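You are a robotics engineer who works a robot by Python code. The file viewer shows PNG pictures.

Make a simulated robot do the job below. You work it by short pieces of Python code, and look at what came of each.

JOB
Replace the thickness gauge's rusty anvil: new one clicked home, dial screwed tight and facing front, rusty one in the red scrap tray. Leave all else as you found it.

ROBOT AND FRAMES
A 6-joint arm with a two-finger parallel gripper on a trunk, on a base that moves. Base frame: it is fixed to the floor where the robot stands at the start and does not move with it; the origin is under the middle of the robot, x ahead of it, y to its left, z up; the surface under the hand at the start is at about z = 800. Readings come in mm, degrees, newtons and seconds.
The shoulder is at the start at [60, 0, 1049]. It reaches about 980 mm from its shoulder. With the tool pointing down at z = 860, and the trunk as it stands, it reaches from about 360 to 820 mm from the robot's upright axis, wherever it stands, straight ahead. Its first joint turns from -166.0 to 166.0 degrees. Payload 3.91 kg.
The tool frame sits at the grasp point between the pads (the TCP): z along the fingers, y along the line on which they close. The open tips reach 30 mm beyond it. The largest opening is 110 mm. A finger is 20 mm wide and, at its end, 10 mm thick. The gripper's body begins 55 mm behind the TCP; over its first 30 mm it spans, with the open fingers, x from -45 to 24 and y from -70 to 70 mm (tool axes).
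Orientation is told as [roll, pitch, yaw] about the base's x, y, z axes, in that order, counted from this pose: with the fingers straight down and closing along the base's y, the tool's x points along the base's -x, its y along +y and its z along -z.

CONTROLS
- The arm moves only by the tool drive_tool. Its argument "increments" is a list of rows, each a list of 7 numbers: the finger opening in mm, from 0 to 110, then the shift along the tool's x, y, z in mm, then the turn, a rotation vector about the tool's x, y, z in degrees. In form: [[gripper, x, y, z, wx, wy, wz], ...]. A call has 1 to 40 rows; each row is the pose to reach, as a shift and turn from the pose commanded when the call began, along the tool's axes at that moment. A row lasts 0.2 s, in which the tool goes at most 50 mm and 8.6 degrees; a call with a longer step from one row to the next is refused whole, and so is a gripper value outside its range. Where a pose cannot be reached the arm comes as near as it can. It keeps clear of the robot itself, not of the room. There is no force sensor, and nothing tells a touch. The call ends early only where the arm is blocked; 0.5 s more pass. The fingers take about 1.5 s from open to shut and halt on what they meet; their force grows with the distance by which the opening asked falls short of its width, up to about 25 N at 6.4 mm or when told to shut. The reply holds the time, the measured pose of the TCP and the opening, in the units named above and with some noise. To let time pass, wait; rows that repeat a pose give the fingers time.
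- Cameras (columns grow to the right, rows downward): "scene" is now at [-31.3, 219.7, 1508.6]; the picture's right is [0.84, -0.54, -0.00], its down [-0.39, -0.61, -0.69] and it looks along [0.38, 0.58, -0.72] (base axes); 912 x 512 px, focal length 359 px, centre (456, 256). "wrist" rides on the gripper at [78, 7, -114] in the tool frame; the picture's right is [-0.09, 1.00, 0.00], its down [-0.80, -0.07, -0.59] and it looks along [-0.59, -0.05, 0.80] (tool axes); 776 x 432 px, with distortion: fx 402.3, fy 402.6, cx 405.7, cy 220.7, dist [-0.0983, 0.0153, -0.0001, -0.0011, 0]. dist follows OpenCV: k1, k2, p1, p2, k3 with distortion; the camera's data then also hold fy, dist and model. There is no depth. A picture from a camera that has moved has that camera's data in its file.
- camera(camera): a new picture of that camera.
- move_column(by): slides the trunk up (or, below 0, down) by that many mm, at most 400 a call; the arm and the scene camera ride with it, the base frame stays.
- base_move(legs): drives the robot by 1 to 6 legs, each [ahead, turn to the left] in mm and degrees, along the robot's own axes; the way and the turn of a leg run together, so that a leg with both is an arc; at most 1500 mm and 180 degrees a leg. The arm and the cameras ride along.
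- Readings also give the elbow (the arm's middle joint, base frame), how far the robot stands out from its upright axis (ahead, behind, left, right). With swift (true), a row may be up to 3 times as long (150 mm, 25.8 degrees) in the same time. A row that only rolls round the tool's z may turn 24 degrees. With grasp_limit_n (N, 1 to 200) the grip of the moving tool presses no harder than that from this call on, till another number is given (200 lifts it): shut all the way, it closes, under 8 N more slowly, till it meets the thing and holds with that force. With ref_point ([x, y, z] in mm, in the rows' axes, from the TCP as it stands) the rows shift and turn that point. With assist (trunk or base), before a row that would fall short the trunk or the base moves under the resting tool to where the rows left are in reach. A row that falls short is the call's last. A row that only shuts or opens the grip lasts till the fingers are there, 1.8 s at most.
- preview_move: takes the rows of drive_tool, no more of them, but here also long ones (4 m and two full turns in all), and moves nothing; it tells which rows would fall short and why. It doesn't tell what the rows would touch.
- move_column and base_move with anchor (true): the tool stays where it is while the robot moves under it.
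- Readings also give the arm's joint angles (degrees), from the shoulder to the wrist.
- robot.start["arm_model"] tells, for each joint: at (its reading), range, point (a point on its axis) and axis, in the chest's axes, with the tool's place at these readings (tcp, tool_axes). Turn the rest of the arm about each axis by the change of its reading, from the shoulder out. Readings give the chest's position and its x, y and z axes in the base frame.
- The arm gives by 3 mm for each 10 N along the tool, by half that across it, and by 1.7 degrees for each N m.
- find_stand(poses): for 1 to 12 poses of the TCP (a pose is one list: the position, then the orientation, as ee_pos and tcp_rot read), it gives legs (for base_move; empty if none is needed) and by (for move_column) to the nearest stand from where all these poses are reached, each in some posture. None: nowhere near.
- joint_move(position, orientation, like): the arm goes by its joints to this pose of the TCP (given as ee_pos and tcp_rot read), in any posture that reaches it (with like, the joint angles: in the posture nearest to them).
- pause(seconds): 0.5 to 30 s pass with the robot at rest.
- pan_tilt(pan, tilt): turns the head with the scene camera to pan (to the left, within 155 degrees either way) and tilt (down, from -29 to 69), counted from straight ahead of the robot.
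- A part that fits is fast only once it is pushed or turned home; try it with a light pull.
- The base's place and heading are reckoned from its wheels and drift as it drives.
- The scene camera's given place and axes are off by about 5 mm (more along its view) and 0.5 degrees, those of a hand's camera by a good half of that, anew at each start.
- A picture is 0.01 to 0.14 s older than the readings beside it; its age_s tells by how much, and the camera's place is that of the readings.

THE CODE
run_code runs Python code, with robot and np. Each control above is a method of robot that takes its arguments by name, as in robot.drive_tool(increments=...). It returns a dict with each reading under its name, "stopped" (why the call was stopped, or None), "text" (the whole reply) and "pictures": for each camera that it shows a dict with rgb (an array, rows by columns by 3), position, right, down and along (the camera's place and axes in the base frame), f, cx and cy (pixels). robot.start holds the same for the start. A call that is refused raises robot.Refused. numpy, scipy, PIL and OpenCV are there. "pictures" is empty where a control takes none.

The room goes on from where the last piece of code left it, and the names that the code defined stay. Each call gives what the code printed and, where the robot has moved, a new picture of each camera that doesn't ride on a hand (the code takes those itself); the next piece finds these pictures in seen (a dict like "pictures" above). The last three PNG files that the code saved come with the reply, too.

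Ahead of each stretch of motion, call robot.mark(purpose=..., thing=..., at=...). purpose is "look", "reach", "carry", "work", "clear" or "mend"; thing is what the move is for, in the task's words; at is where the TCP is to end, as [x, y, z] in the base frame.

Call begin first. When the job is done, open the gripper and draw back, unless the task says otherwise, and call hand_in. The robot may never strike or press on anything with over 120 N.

Request:
begin()

```text
The code runs in /workdir/runs/start0.
time: 0.0
ee_pos: [498.6, -17.9, 1011.4]
tcp_rot: [0.1, 0.0, 0.0]
grip_width: 110.1
joint angles: [2.3, 14.0, 0.0, 116.5, 0.0, 49.5, -2.3]
elbow: [193.5, -6.4, 1428.7]
trunk travel left (down, up): [-474.0, 136.0]
robot x, y, heading: [-0.0, 3.5, -0.0]
stands out: [546.0, 260.0, 282.0, 263.0]
chest position: [1.1, 0.3, 1049.2]
chest axes: [[1.0, 0.0, -0.0001], [0.0, 1.0, 0.0], [0.0001, 0.0, 1.0]]
head pan, tilt: [57.1, 46.1]
at 0 s; pictures: scene
```

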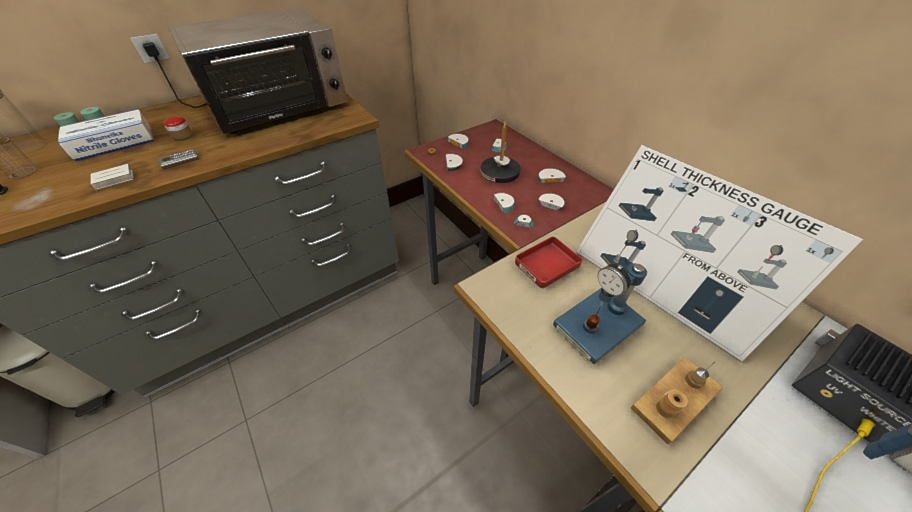

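```python
from PIL import Image
import cv2
print(robot.start.keys())
print(robot.start['arm_model'])
p=robot.start['pictures']['scene']
print({k:v for k,v in p.items() if k!='rgb'})
def crop(p,box,s,name):
    im=Image.fromarray(p['rgb']).crop(box); im=im.resize((int(im.width*s),int(im.height*s)),Image.LANCZOS); im.save(name)
crop(p,(500,130,880,460),3.5,'a.png')
w=robot.camera(camera='wrist')
pw=w['pictures']['wrist']
print({k:v for k,v in pw.items() if k!='rgb'})
Image.fromarray(pw['rgb']).save('w.png')
```

```text
dict_keys(['stopped', 'text', 'time', 'ee_pos', 'tcp_rot', 'grip_width', 'joint angles', 'elbow', 'trunk travel left (down, up)', 'robot x, y, heading', 'stands out', 'chest position', 'chest axes', 'head pan, tilt', 'pictures', 'arm_model'])
{'at': [2.34, 13.99, 0.0, 116.54, 0.0, 49.48, -2.34], 'range': [[-164.0, 164.0], [-84.0, 118.0], [0.0, 0.0], [2.0, 147.0], [-164.0, 164.0], [-115.0, 115.0], [-172.0, 172.0]], 'point': [[59.9, 0.0, -159.8], [59.9, 0.0, 0.2], [88.9, -1.2, 116.6], [193.1, -5.5, 379.2], [307.6, -10.2, 331.0], [498.7, -18.0, 167.5], [498.7, -18.0, 97.5]], 'axis': [[0.0001, 0.0, -1.0], [0.0408, 0.9992, 0.0], [0.0, 0.0, 0.0], [0.0408, 0.9992, 0.0], [0.7595, -0.031, -0.6497], [0.0408, 0.9992, 0.0], [0.0, 0.0, -1.0]], 'slides': [False, False, False, False, False, False, False], 'tcp': [498.7, -18.0, -37.5], 'tool_axes': [[-1.0, -0.0001, 0.0], [-0.0001, 1.0, 0.0], [0.0, 0.0, -1.0]]}
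{'position': array([ -31.3,  219.7, 1508.6]), 'right': array([ 8.399e-01, -5.427e-01, -1.000e-04]), 'down': array([-0.3911, -0.6052, -0.6934]), 'along': array([ 0.3763,  0.5824, -0.7206]), 'f': 359.2, 'cx': 456.0, 'cy': 256.0, 'age_s': 0.115}
{'position': array([ 420.9,  -10.5, 1122.8]), 'right': array([0.0877, 0.9961, 0.0016]), 'down': array([ 0.8014, -0.0716,  0.5938]), 'along': array([ 0.5916, -0.0508, -0.8046]), 'f': 402.3, 'cx': 405.7, 'cy': 220.7, 'fy': 402.6, 'dist': array([-0.0983,  0.0153, -0.0001, -0.0011,  0.    ]), 'model': 'radial', 'age_s': 0.105}
at 0 s; pictures: a.png, w.png
```

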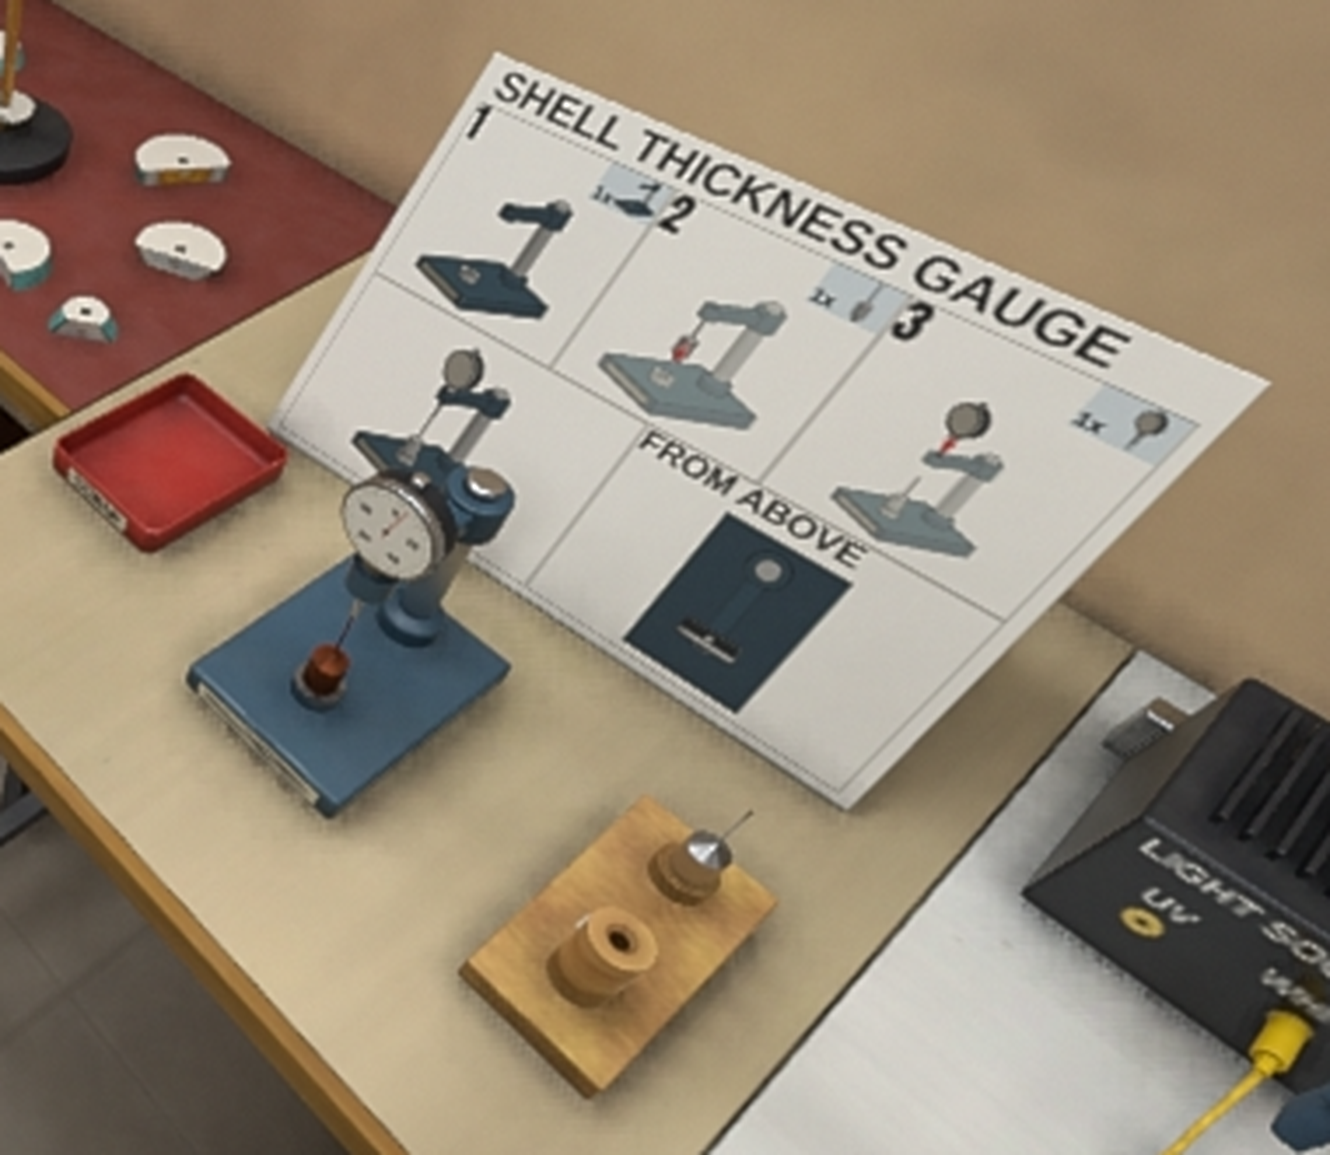

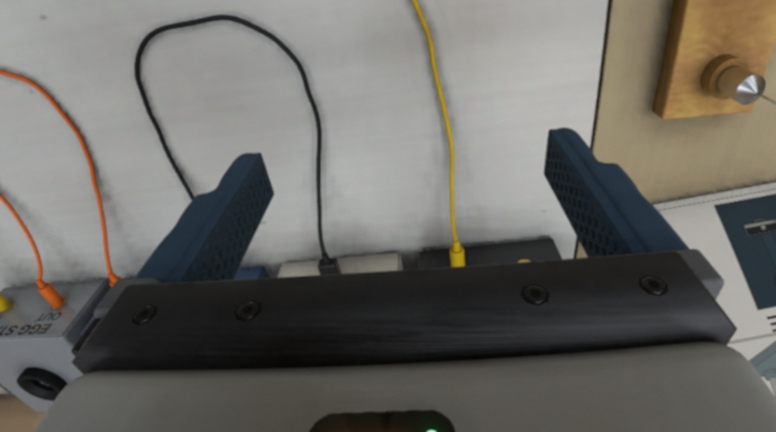

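```python
from scipy.spatial.transform import Rotation as Rot
def avgpic(cam,n=8):
    ps=[robot.camera(camera=cam)['pictures'][cam] for i in range(n)]
    p=dict(ps[-1]); p['rgb']=np.clip(np.mean([q['rgb'].astype(float) for q in ps],0)+.5,0,255).astype(np.uint8)
    for k in ['position','right','down','along']:
        p[k]=np.mean([q[k] for q in ps],0)
    return p
def ray(p,u,v):
    if 'dist' in p:
        K=np.array([[p['f'],0,p['cx']],[0,p['fy'],p['cy']],[0,0,1]])
        x,y=cv2.undistortPointsIter(np.array([[[u,v]]],float),K,np.array(p['dist']),None,None,(3,50,1e-9))[0,0]
    else:
        x=(u-p['cx'])/p['f']; y=(v-p['cy'])/p['f']
    d=np.array(p['along'])+x*np.array(p['right'])+y*np.array(p['down'])
    return np.array(p['position'],float),d/np.linalg.norm(d)
def onz(p,u,v,z):
    o,d=ray(p,u,v); return o+d*(z-o[2])/d[2]
def proj(p,X):
    X=np.atleast_2d(X)-np.array(p['position'])
    c=np.stack([X@p['right'],X@p['down'],X@p['along']],1)
    x=c[:,0]/c[:,2]; y=c[:,1]/c[:,2]
    if 'dist' in p:
        k1,k2,p1,p2,k3=p['dist']; r2=x*x+y*y; f=1+k1*r2+k2*r2*r2+k3*r2**3
        x,y=x*f+2*p1*x*y+p2*(r2+2*x*x), y*f+p1*(r2+2*y*y)+2*p2*x*y
        return np.stack([p['cx']+p['f']*x,p['cy']+p['fy']*y],1)
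    return np.stack([p['cx']+p['f']*x,p['cy']+p['f']*y],1)
def tri(obs):
    A=np.zeros((3,3));b=np.zeros(3);rs=[]
    for p,u,v in obs:
        o,d=ray(p,u,v);M=np.eye(3)-np.outer(d,d);A+=M;b+=M@o;rs.append((o,M))
    X=np.linalg.solve(A,b)
    return X,[round(float(np.linalg.norm(M@(X-o))),2) for o,M in rs]
from PIL import ImageDraw
def zoom(p,box,s,name,pts=None,step=None,gam=1.0):
    rgb=p['rgb']
    if gam!=1.0: rgb=(255*(rgb/255.)**gam).astype(np.uint8)
    im=Image.fromarray(rgb).crop(box); im=im.resize((int(im.width*s),int(im.height*s)),Image.BICUBIC)
    d=ImageDraw.Draw(im)
    if step is None: step=10 if s>=5 else 20 if s>=2.5 else 50
    for u in range((box[0]//step+1)*step,box[2],step):
        x=(u+.5-box[0])*s; d.line([x,0,x,8],fill=(255,255,0)); d.text((x-8,9),str(u),fill=(255,255,0))
    for v in range((box[1]//step+1)*step,box[3],step):
        y=(v+.5-box[1])*s; d.line([0,y,8,y],fill=(255,255,0)); d.text((10,y-5),str(v),fill=(255,255,0))
    if pts is not None:
        for u,v in pts:
            x=(u+.5-box[0])*s;y=(v+.5-box[1])*s; d.ellipse([x-1.5,y-1.5,x+1.5,y+1.5],fill=(0,255,0))
    im.save(name)
S0=avgpic('scene',10); W0=avgpic('wrist',6)
zoom(S0,(545,215,665,370),7,'a.png')
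zoom(S0,(600,160,850,345),5,'b.png')
zoom(S0,(620,345,735,450),8,'c.png')
print(robot.camera(camera='scene')['time'])
for n,(u,v) in dict(tabcorner=(455,286),tabR=(658,510),tray=(548,265),gb1=(554,327),gb2=(594,363),gb3=(646,323),st1=(632,409),st2=(670,444),st3=(722,390)).items():
    print(n,onz(S0,u,v,800).round())
```

```text
Traceback (most recent call last):
  File "code2", line 53, in <module>
    print(robot.camera(camera='scene')['time'])
          ~~~~~~~~~~~~~~~~~~~~~~~~~~~~^^^^^^^^
KeyError: 'time'
at 0 s; pictures: a.png, b.png, c.png
```

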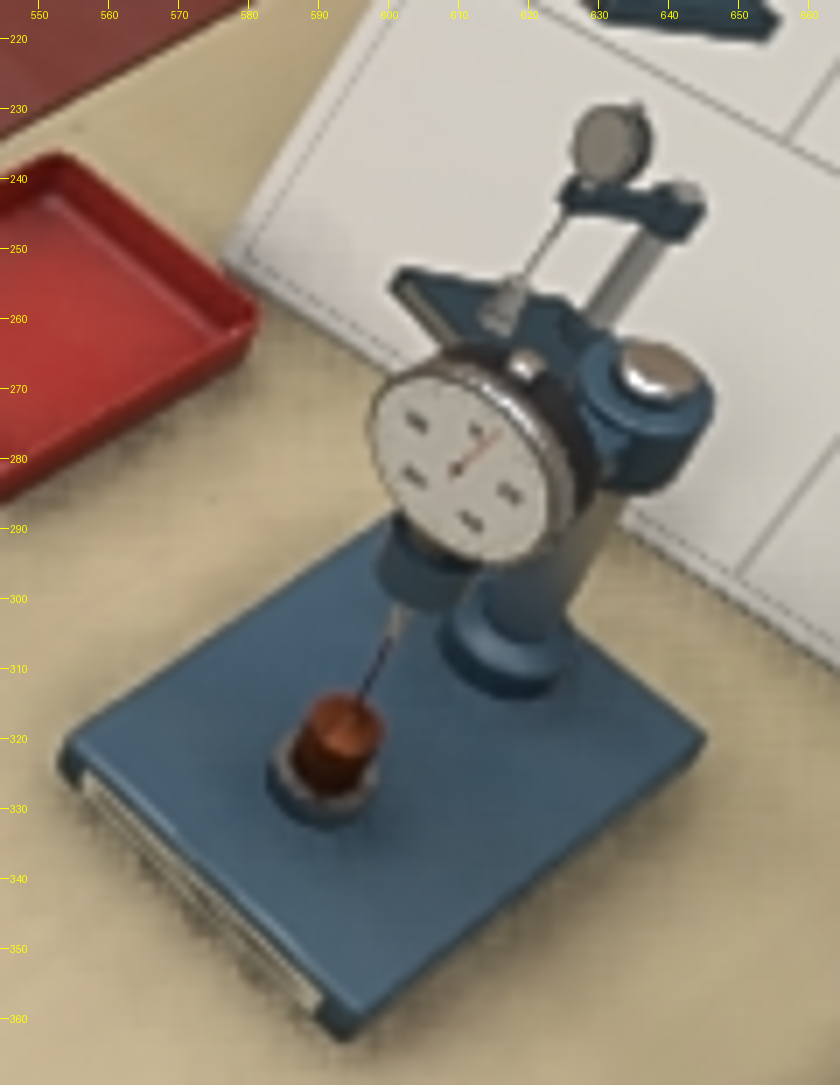

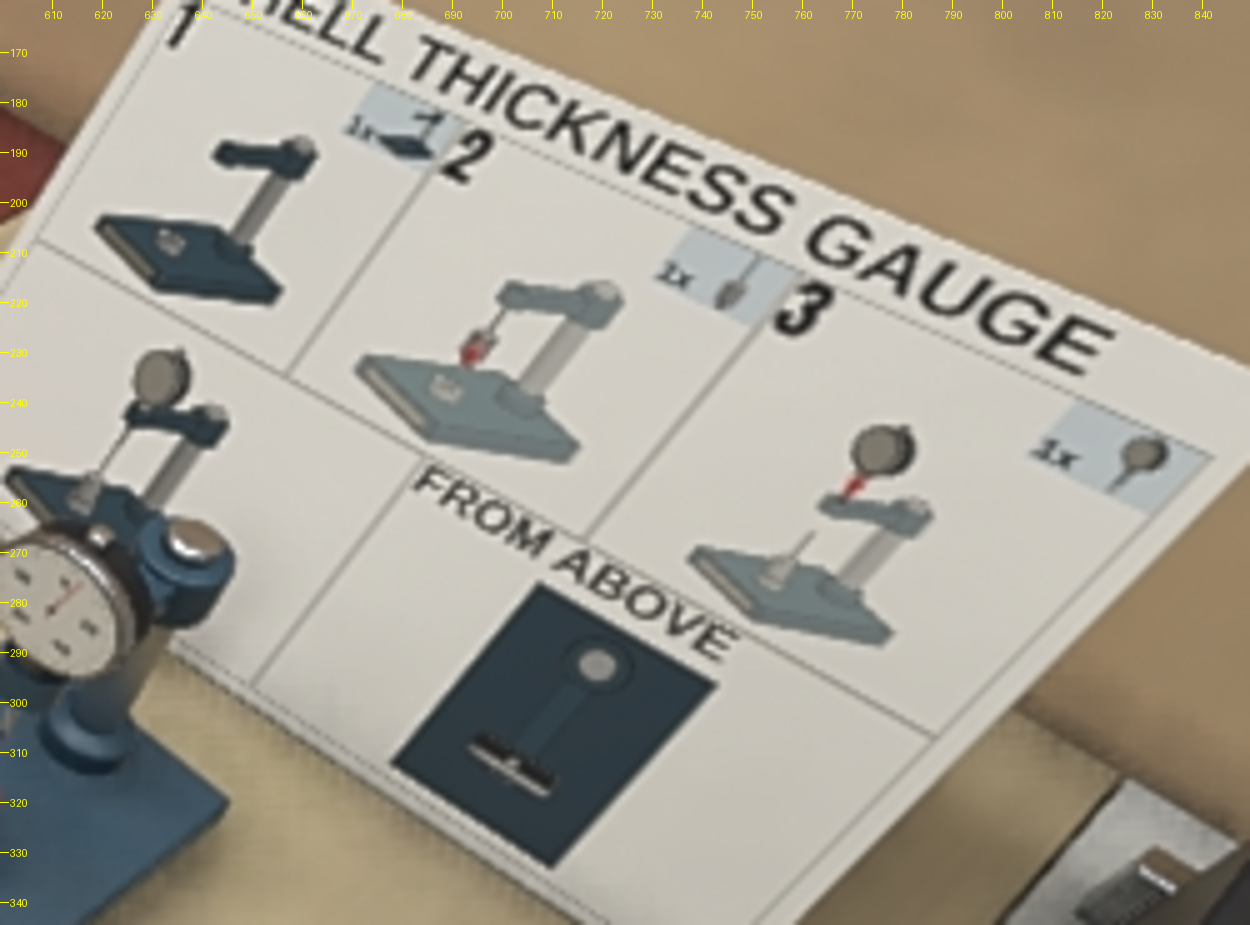

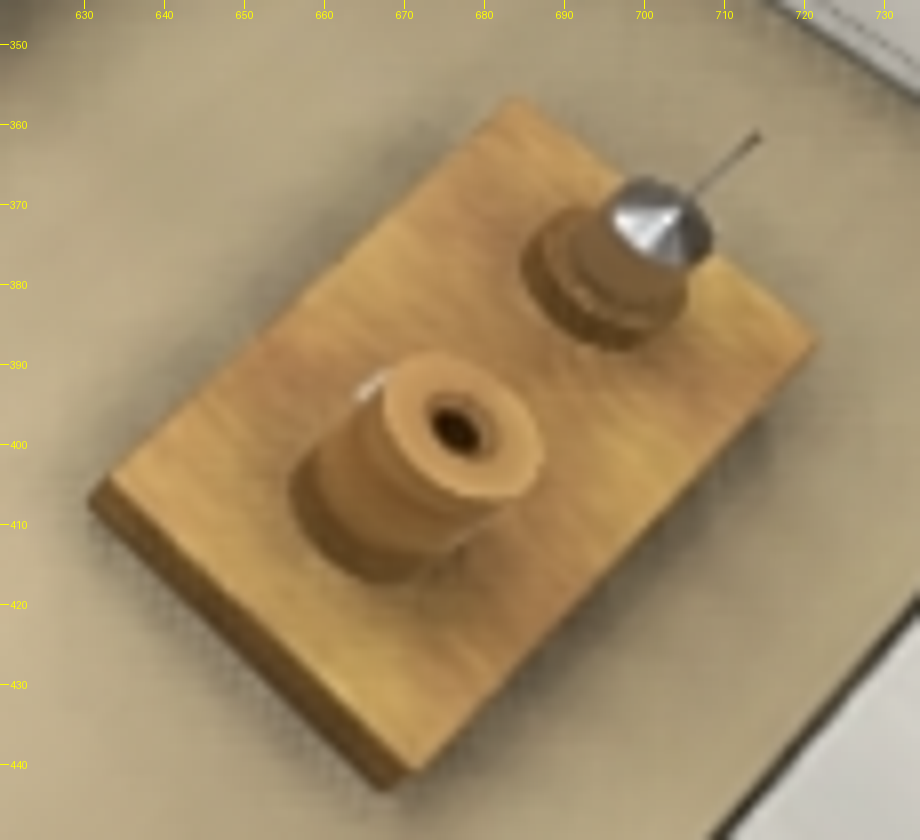

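```python
for n,(u,v,z) in dict(tabcorner=(455,286,800),tabR=(658,510,800),tray=(548,265,800),gb1=(553,325,800),gb2=(594,363,800),gb1t=(554,320,815),gb2t=(596,359,815),gb3t=(645,320,815),st1=(631,407,800),st2=(667,443,800),st1t=(633,403.5,812),st2t=(671,440.5,812),st3t=(721.5,387,812),st4t=(684,356,812),
   sock=(590.5,326,815),col=(616.5,307,815),cardL=(576,251,800),cardR=(742,361,800),hold=(666,408,812),newanv=(694,381,812)).items():
    print(n,onz(S0,u,v,z).round())
zoom(W0,(600,0,776,200),5,'a.png')
zoom(S0,(500,220,600,300),8,'b.png')
print(robot.start['text'])
```

```text
tabcorner [279. 705. 800.]
tabR [303. 131. 800.]
tray [527. 631. 800.]
gb1 [407. 485. 800.]
gb2 [414. 368. 800.]
gb1t [409. 488. 815.]
gb2t [415. 369. 815.]
gb3t [584. 375. 815.]
st1 [404. 264. 800.]
st2 [405. 186. 800.]
st1t [405. 266. 812.]
st2t [407. 185. 812.]
st3t [580. 191. 812.]
st4t [579. 273. 812.]
sock [467. 431. 815.]
col [558. 435. 815.]
cardL [629. 628. 800.]
cardR [683. 199. 800.]
hold [451. 226. 812.]
newanv [546. 229. 812.]
time: 0.0
ee_pos: [498.6, -17.9, 1011.4]
tcp_rot: [0.1, 0.0, 0.0]
grip_width: 110.1
joint angles: [2.3, 14.0, 0.0, 116.5, 0.0, 49.5, -2.3]
elbow: [193.5, -6.4, 1428.7]
trunk travel left (down, up): [-474.0, 136.0]
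robot x, y, heading: [-0.0, 3.5, -0.0]
stands out: [546.0, 260.0, 282.0, 263.0]
chest position: [1.1, 0.3, 1049.2]
chest axes: [[1.0, 0.0, -0.0001], [0.0, 1.0, 0.0], [0.0001, 0.0, 1.0]]
head pan, tilt: [57.1, 46.1]
at 0 s; pictures: a.png, b.png
```

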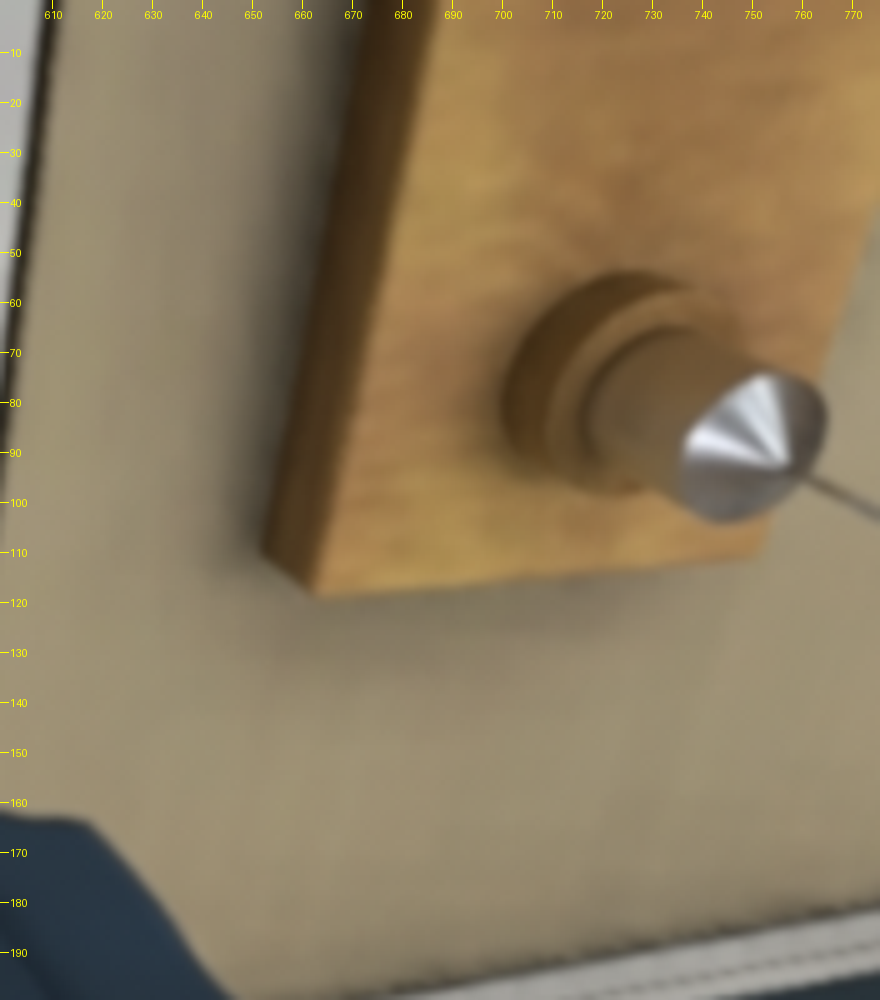

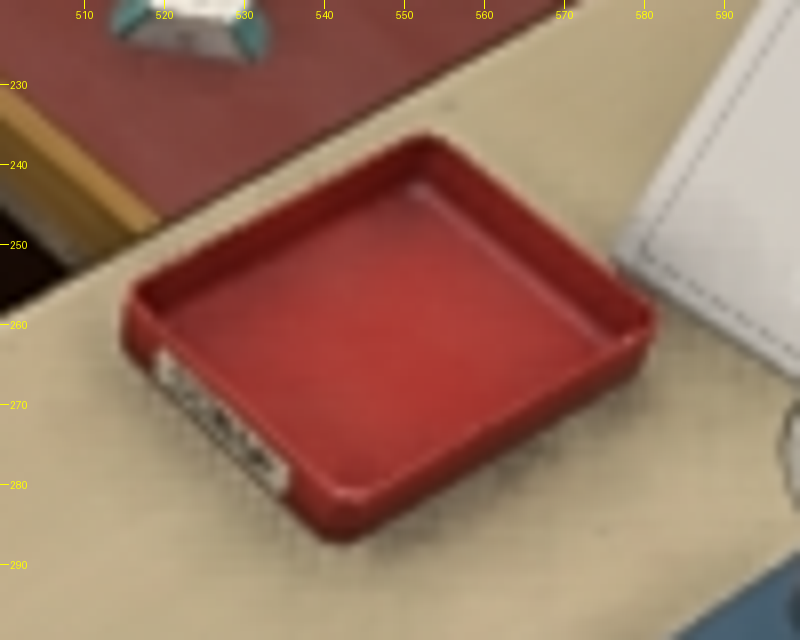

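```python
print('stand corner R',tri([(S0,721.5,387),(W0,662,118.5)]))
print('stand corner L',tri([(S0,684,356),(W0,751,111)]))
print('apex',tri([(S0,703,371.5),(W0,757.5,92.5)]))
print('cone base ctr',tri([(S0,702,372.3),(W0,750,88.5)]))
def height(p,u,v,xy):
    o,d=ray(p,u,v); t=np.dot(np.array(xy)-o[:2],d[:2])/np.dot(d[:2],d[:2]); X=o+t*d; return X.round(1)
ax=(467,431)
for n,(u,v) in dict(ring=(590.6,324.5),anvtop=(594,318),pintop=(600,306),armbot=(604,296),dialctr=(610,281),dialtop=(619.5,266.5)).items(): print(n,height(S0,u,v,ax))
print('coltop',height(S0,638.5,267,(558,435)))
print('holdtop',height(S0,677,398,(451,226)))
print('pin',height(S0,714,361.5,(546,229)),height(S0,702,372.3,(546,229)))
for u,v in [(553,236),(515,256),(542,282),(581.5,259)]: print(onz(S0,u,v,820).round())
print(onz(S0,641,145,1000),onz(S0,862,239,1000))
print(onz(S0,641,145,1050),onz(S0,862,239,1050))
```

```text
stand corner R (array([560.74971148, 189.87683526, 826.40908767]), [5.54, 5.54])
stand corner L (array([558.97613865, 269.08712613, 826.05897435]), [6.21, 6.21])
apex (array([524.79408427, 227.89058774, 868.56732006]), [4.51, 4.51])
cone base ctr (array([525.16799763, 227.45455865, 862.71127683]), [5.9, 5.9])
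ring [466.3 432.5 820.1]
anvtop [466.5 432.1 846.1]
pintop [466.6 431.9 890.8]
armbot [466.1 433.2 924. ]
dialctr [465.2 435.1 970.2]
dialtop [ 466.8  431.5 1014.7]
coltop [558.2 434.4 955.7]
holdtop [451.  225.7 858.9]
pin [546.  229.6 891.5] [546.  230.  847.1]
[600. 694. 820.]
[460. 691. 820.]
[459. 585. 820.]
[600. 587. 820.]
[ 902.51583292  711.76100737 1000.        ] [ 962.49753898  217.95098736 1000.        ]
[ 810.71325399  663.38694058 1050.        ] [ 864.79821348  218.12293119 1050.        ]
at 0 s; pictures: none, as the robot has not moved
```

```python
R0=np.diag([-1.,1,-1])
def RM(rpy): return Rot.from_euler('xyz',rpy,degrees=True).as_matrix()@R0
def RPY(R): return Rot.from_matrix(R@R0.T).as_euler('xyz',degrees=True)
cmd=dict(p=np.array([498.7,-17.9,1011.6]),R=RM([0,0,0]),g=110.)
last=robot.start
def show(r):
    print({k:r[k] for k in ['stopped','time','ee_pos','tcp_rot','grip_width','joint angles'] if k in r}, 'chest',r.get('chest position'))
def to_rows(poses):
    rows=[];prev=np.zeros(3)
    for p,R,g in poses:
        d=cmd['R'].T@(np.array(p)-cmd['p'])
        rv=Rot.from_matrix(cmd['R'].T@R).as_rotvec(degrees=True)
        n=np.linalg.norm(rv)
        if n>1e-6:
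            alt=rv*(1-360/n)
            if np.linalg.norm(alt-prev)<np.linalg.norm(rv-prev): rv=alt
        prev=rv
        rows.append([float(g)]+[float(x) for x in d]+[float(x) for x in rv])
    return rows
def run(poses,**kw):
    global last
    for i in range(0,len(poses),40):
        ch=poses[i:i+40]
        r=robot.drive_tool(increments=to_rows(ch),**kw); last=r
        cmd['p'],cmd['R'],cmd['g']=np.array(ch[-1][0],float),ch[-1][1],ch[-1][2]
        show(r)
        print('  err',(np.array(r['ee_pos'])-cmd['p']).round(1),Rot.from_matrix(RM(r['tcp_rot'])@cmd['R'].T).as_rotvec(degrees=True).round(2))
        if r['stopped']: print(r['text']); break
    return r
from scipy.ndimage import gaussian_filter1d
def path(wps,v=40.,w=7.,blend=15.,start=None):
    """wps: list of (p,R,g); smooth path, corners rounded, eased ends. v mm/row, w deg/row"""
    P=[start or (cmd['p'],cmd['R'],cmd['g'])]+[(np.array(p,float),R,g) for p,R,g in wps]
    dp=[];dq=[];dg=[]
    for (p0,Ra,g0),(p1,Rb,g1) in zip(P[:-1],P[1:]):
        rv=Rot.from_matrix(Ra.T@Rb).as_rotvec()
        T=max(np.linalg.norm(p1-p0)/v,np.degrees(np.linalg.norm(rv))/w,abs(g1-g0)/16,0.2)
        n=int(np.ceil(T*40))
        for s in np.arange(n)/n:
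            dp.append(p0+(p1-p0)*s); dq.append(Rot.from_matrix(Ra@Rot.from_rotvec(rv*s).as_matrix()).as_quat()); dg.append(g0+(g1-g0)*s)
    dp.append(P[-1][0]);dq.append(Rot.from_matrix(P[-1][1]).as_quat());dg.append(P[-1][2])
    dq=np.array(dq)
    for i in range(1,len(dq)):
        if dq[i]@dq[i-1]<0: dq[i]*=-1
    A=np.c_[np.array(dp),dq,np.array(dg)]
    sig=blend; pad=int(2*sig)
    A=np.r_[np.repeat(A[:1],pad,0),A,np.repeat(A[-1:],pad,0)]
    A=gaussian_filter1d(A,sig,axis=0,mode='nearest',truncate=2.0)
    n=int(np.ceil((len(A)-1)/40)); idx=np.round(np.linspace(0,len(A)-1,n+1)).astype(int)[1:]
    out=[(A[i,:3],Rot.from_quat(A[i,3:7]).as_matrix(),float(np.clip(A[i,7],0,110))) for i in idx]
    out[-1]=(P[-1][0],P[-1][1],P[-1][2])
    return out
shots={}
def shot(name,n=5):
    p=avgpic('wrist',n); p['tcp']=np.array(last['ee_pos']); p['R']=RM(last['tcp_rot']); p['cmdp']=cmd['p'].copy(); p['cmdR']=cmd['R'].copy(); p['q']=last['joint angles']; p['g']=last['grip_width']
    shots[name]=p; return p
W0.update(tcp=np.array(last['ee_pos']),R=RM(last['tcp_rot']),cmdp=cmd['p'].copy(),cmdR=cmd['R'].copy(),g=110.1); shots['w0']=W0
ps=path([((450,235,1070),RM([0,0,0]),100)])
print(robot.preview_move(increments=to_rows(ps))['text'])
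robot.mark(purpose='reach',thing='dial',at=[467,431,995])
run(ps)
W1=shot('w1'); zoom(W1,(0,0,776,432),1.8,'a.png')
```

```text
every row is in reach
{'stopped': None, 'time': 2.4, 'ee_pos': [450.2, 234.5, 1071.6], 'tcp_rot': [-0.2, 0.1, -0.1], 'grip_width': 100.1, 'joint angles': [-31.2, 11.7, 0.0, 109.0, -0.3, 59.5, 31.4]} chest [1.1, 0.3, 1049.2]
  err [ 0.2 -0.5  1.6] [-0.2  0.1 -0.1]
at 2 s; pictures: scene, a.png
```

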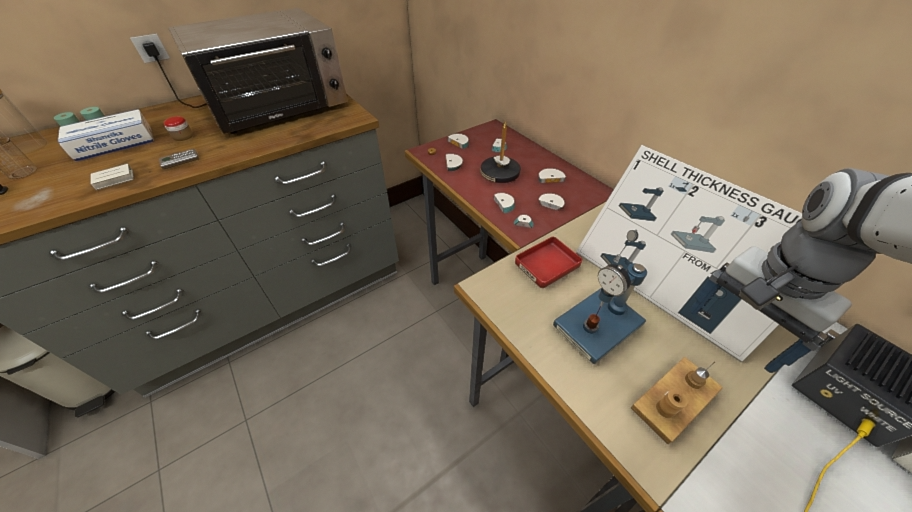

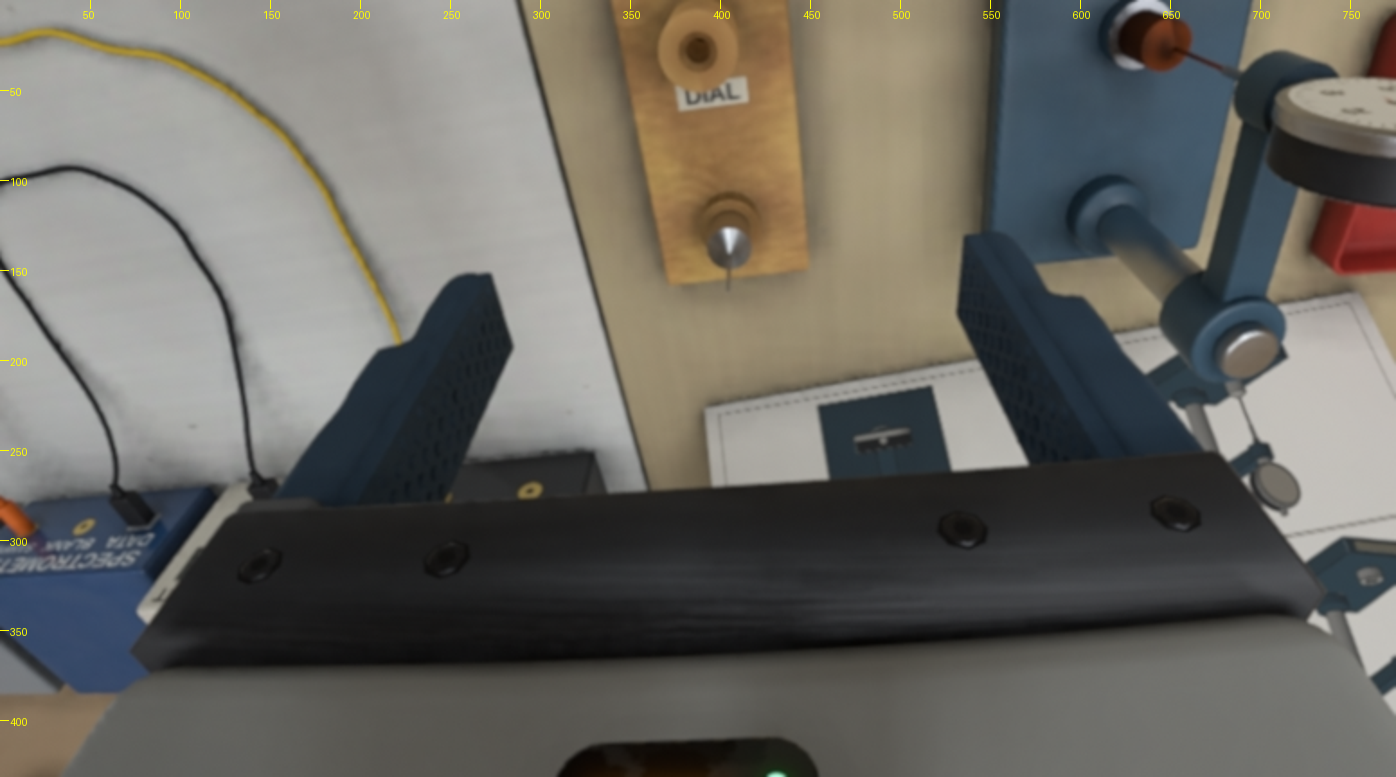

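```python
S1=avgpic('scene',6)
zoom(W1,(320,0,470,170),6,'a.png')
zoom(W1,(540,0,776,230),5,'b.png',gam=0.8)
for k in ['w0','w1']:
    p=shots[k]; print(k, p['R'].T@(p['position']-p['tcp']), p['R'].T@p['along'], p['R'].T@p['right'])
print('stand corner R',tri([(W1,371.5,157.5),(W0,662,118.5)]))
print('stand corner L',tri([(W1,449,149.5),(W0,751,111)]))
print('apex',tri([(W1,405,143),(W0,757.5,92.5)]))
```

```text
w0 [  77.7           7.59441831 -111.3869149 ] [-0.5916     -0.05220421  0.80451011] [-8.77000000e-02  9.96101275e-01  1.38524022e-04]
w1 [  78.31164493    8.07035621 -112.69234942] [-0.59400197 -0.05436468  0.80255915] [-0.0887708   0.99606833  0.00166816]
stand corner R (array([558.2857122 , 189.45594983, 820.32147703]), [0.08, 0.08])
stand corner L (array([555.36521108, 267.76433197, 821.35841189]), [0.31, 0.31])
apex (array([522.8149017 , 226.9327413 , 865.50289625]), [0.98, 0.98])
at 2 s; pictures: a.png, b.png
```

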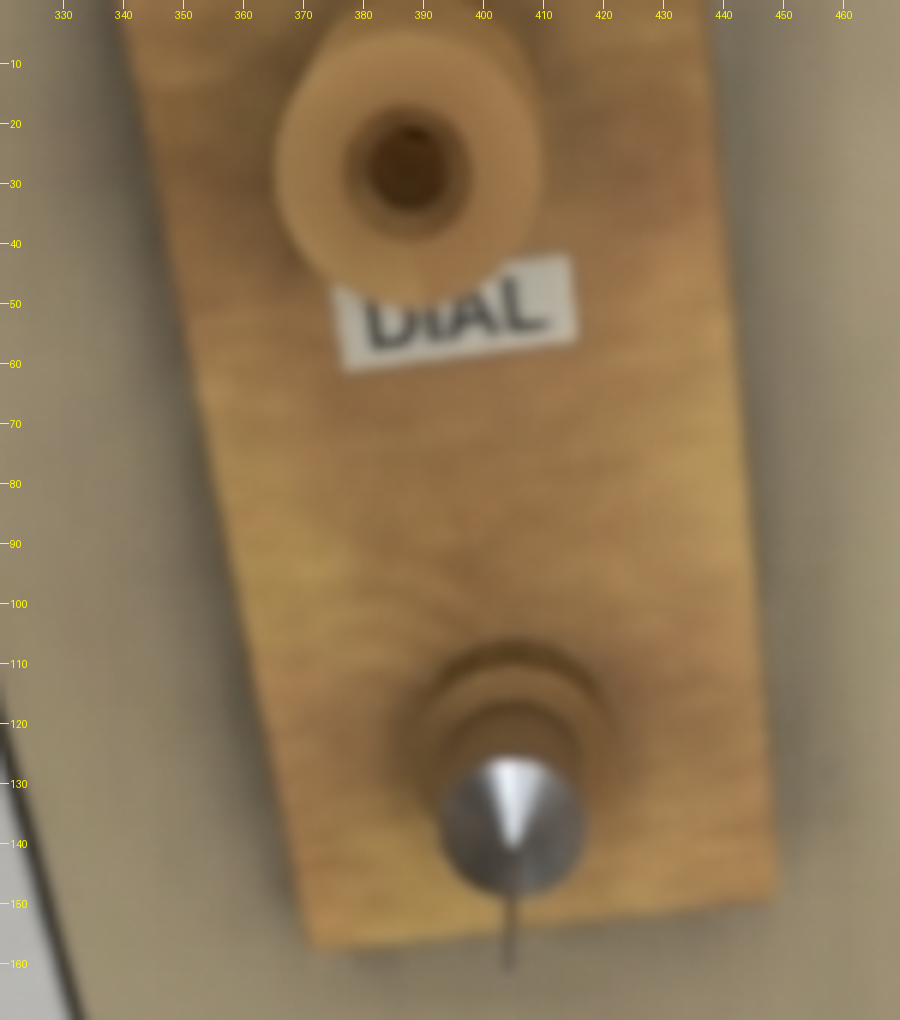

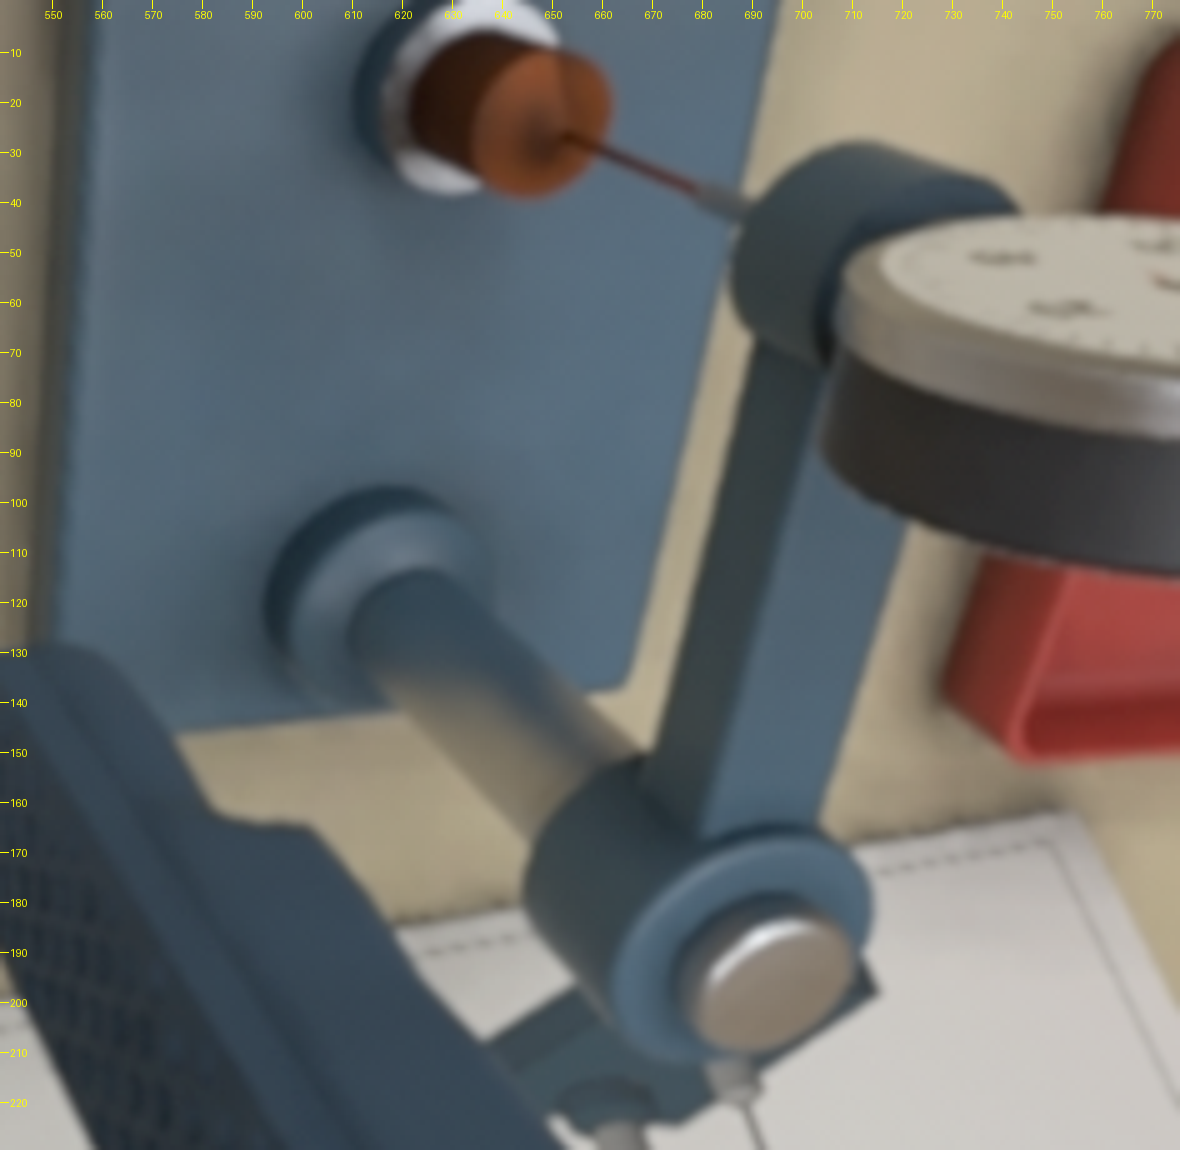

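```python
ps_=[robot.camera(camera='wrist')['pictures']['wrist'] for i in range(4)]
print([q['position'] for q in ps_],[q['along'] for q in ps_])
print(tri([(W1,652,26),(S0,595,317)]), tri([(W1,679,38),(S0,600,306)]),tri([(W1,694,196),(S0,638.5,267)]))
for z in [855,860,865]: print(onz(W1,652,26,z))
ax=(450,424)
for n,(u,v) in dict(ring=(590.6,324.5),anvtop=(594,318),pintop=(600,306),armbot=(604,296),dialctr=(610,281),dialtop=(619.5,266.5)).items(): print(n,height(S0,u,v,ax))
print(onz(W1,387.5,27.8,870))
```

```text
[array([ 372.1,  243.1, 1184.4]), array([ 372.1,  243.1, 1184.4]), array([ 372.1,  243.1, 1184.4]), array([ 372.1,  243.1, 1184.4])] [array([ 0.5925, -0.0582, -0.8034]), array([ 0.5925, -0.0582, -0.8034]), array([ 0.5925, -0.0582, -0.8034]), array([ 0.5925, -0.0582, -0.8034])]
(array([438.25005978, 416.56592951, 884.64282666]), [4.0, 4.0]) (array([439.36381003, 417.61735197, 919.77082441]), [4.63, 4.63]) (array([528.98184979, 422.39776524, 975.58942355]), [6.12, 6.12])
[442.76855923 429.00516829 855.        ]
[441.69587314 426.18329263 860.        ]
[440.62318706 423.36141697 865.        ]
ring [449.4 425.3 843.5]
anvtop [449.6 424.9 868.6]
pintop [449.7 424.6 911.7]
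armbot [449.2 426.  943.9]
dialctr [448.4 427.8 988.5]
dialtop [ 449.9  424.3 1031.5]
[428.34245806 223.02767001 870.        ]
at 2 s; pictures: none, as the robot has not moved
```

```python
ps=path([((402,424,1072),RM([0,0,0]),90)])
robot.mark(purpose='reach',thing='dial',at=[441,424,1010])
run(ps)
W2=shot('w2'); zoom(W2,(0,0,776,432),1.8,'a.png'); zoom(W2,(290,0,520,260),4.5,'b.png',gam=0.8)
```

```text
{'stopped': None, 'time': 4.5, 'ee_pos': [399.8, 425.6, 1071.0], 'tcp_rot': [-0.2, 0.0, 0.2], 'grip_width': 93.9, 'joint angles': [-51.4, 23.7, 0.0, 91.7, -0.2, 64.8, 51.2]} chest [1.1, 0.4, 1049.2]
  err [-2.2  1.6 -1. ] [-0.2 -0.   0.2]
at 4 s; pictures: scene, a.png, b.png
```

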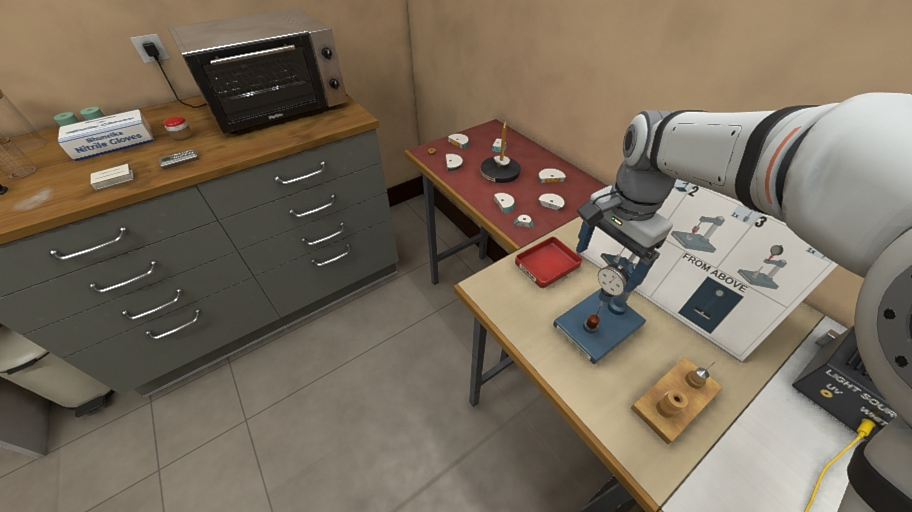

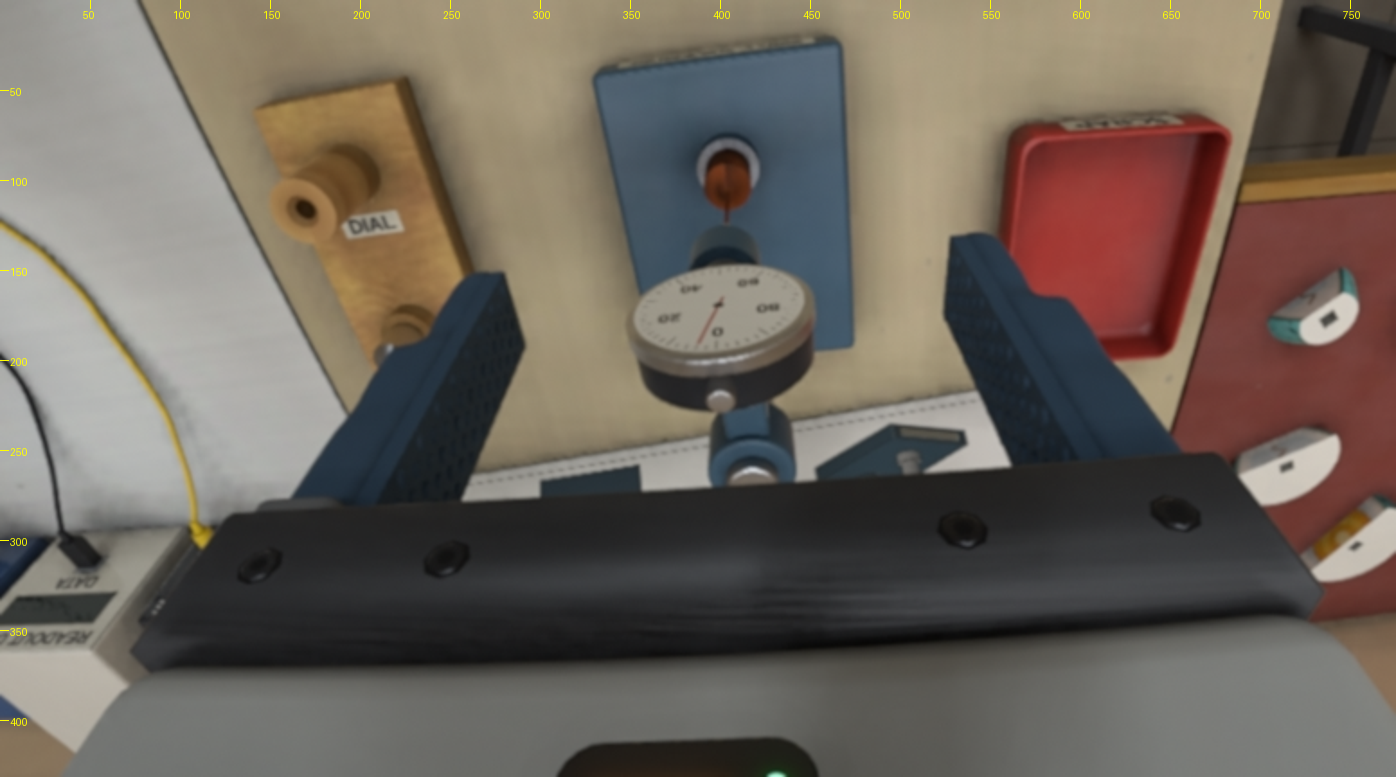

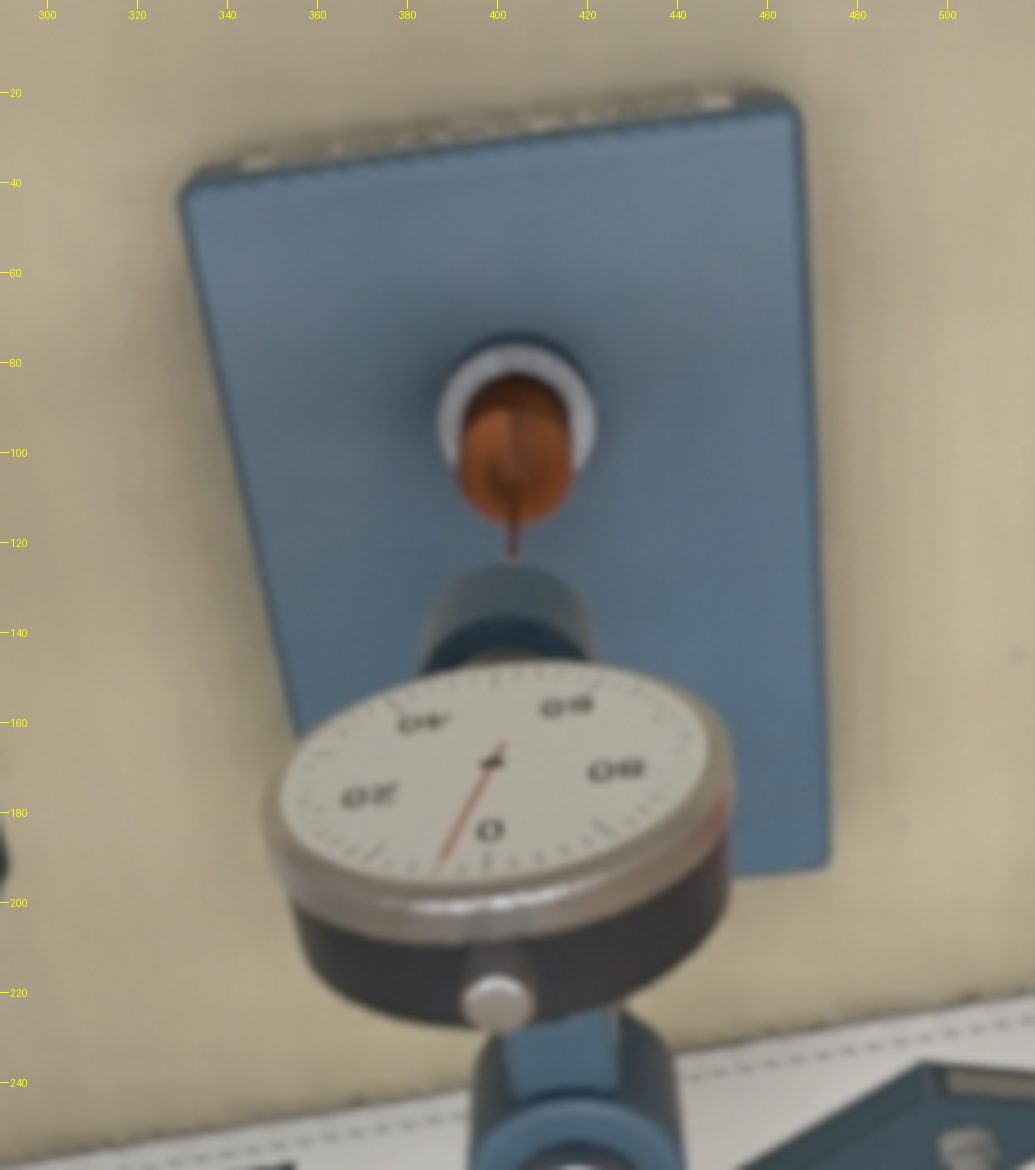

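```python
for k in ['w0','w1','w2']:
    p=shots[k]; print(k,'vs read', (p['R'].T@(p['position']-p['tcp'])).round(1),'vs cmd',(p['cmdR'].T@(p['position']-p['cmdp'])).round(1), (p['R'].T@p['along']).round(4), (p['cmdR'].T@p['along']).round(4))
print('holder',tri([(W1,387.5,27.8),(W2,169,115)]))
print('apex',tri([(W1,652,26),(W2,403.5,107)]))
print('pintop',tri([(W1,679,38),(W2,403.3,123.5)]))
print('basecorner',tri([(W1,665,137.5),(W2,474,192)]))
print('20',tri([(W1,753,61.5),(W2,371.5,176.5)]))
print('40',tri([(W1,740,51),(W2,383.5,160)]))
print('60',tri([(W1,770,48.5),(W2,415.5,156.3)]))
zoom(W2,(130,30,280,210),6,'a.png')
zoom(W2,(540,50,700,210),6,'b.png')
zoom(W2,(340,120,470,280),7,'c.png',gam=0.7)
```

```text
w0 vs read [  77.7    7.6 -111.4] vs cmd [  77.8    7.4 -111.2] [-0.5916 -0.0522  0.8045] [-0.5916 -0.0508  0.8046]
w1 vs read [  78.3    8.1 -112.7] vs cmd [  77.9    8.1 -114.4] [-0.594  -0.0544  0.8026] [-0.5925 -0.0582  0.8034]
w2 vs read [  77.2    7.6 -112.3] vs cmd [  79.4    9.3 -111.3] [-0.5904 -0.0529  0.8054] [-0.5906 -0.0536  0.8052]
holder (array([427.74705517, 222.73561791, 868.55890905]), [0.87, 0.87])
apex (array([439.24398115, 420.37717236, 870.06520082]), [0.3, 0.3])
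pintop (array([439.17851137, 420.78946569, 906.14544741]), [1.1, 1.1])
basecorner (array([555.11314375, 484.66763957, 825.15656555]), [1.16, 1.16])
20 (array([429.87555098, 405.11993375, 995.91264836]), [0.56, 0.56])
40 (array([429.65762387, 410.74675428, 978.27458212]), [0.51, 0.51])
60 (array([429.39635552, 429.07651842, 976.79272445]), [0.35, 0.35])
at 4 s; pictures: a.png, b.png, c.png
```

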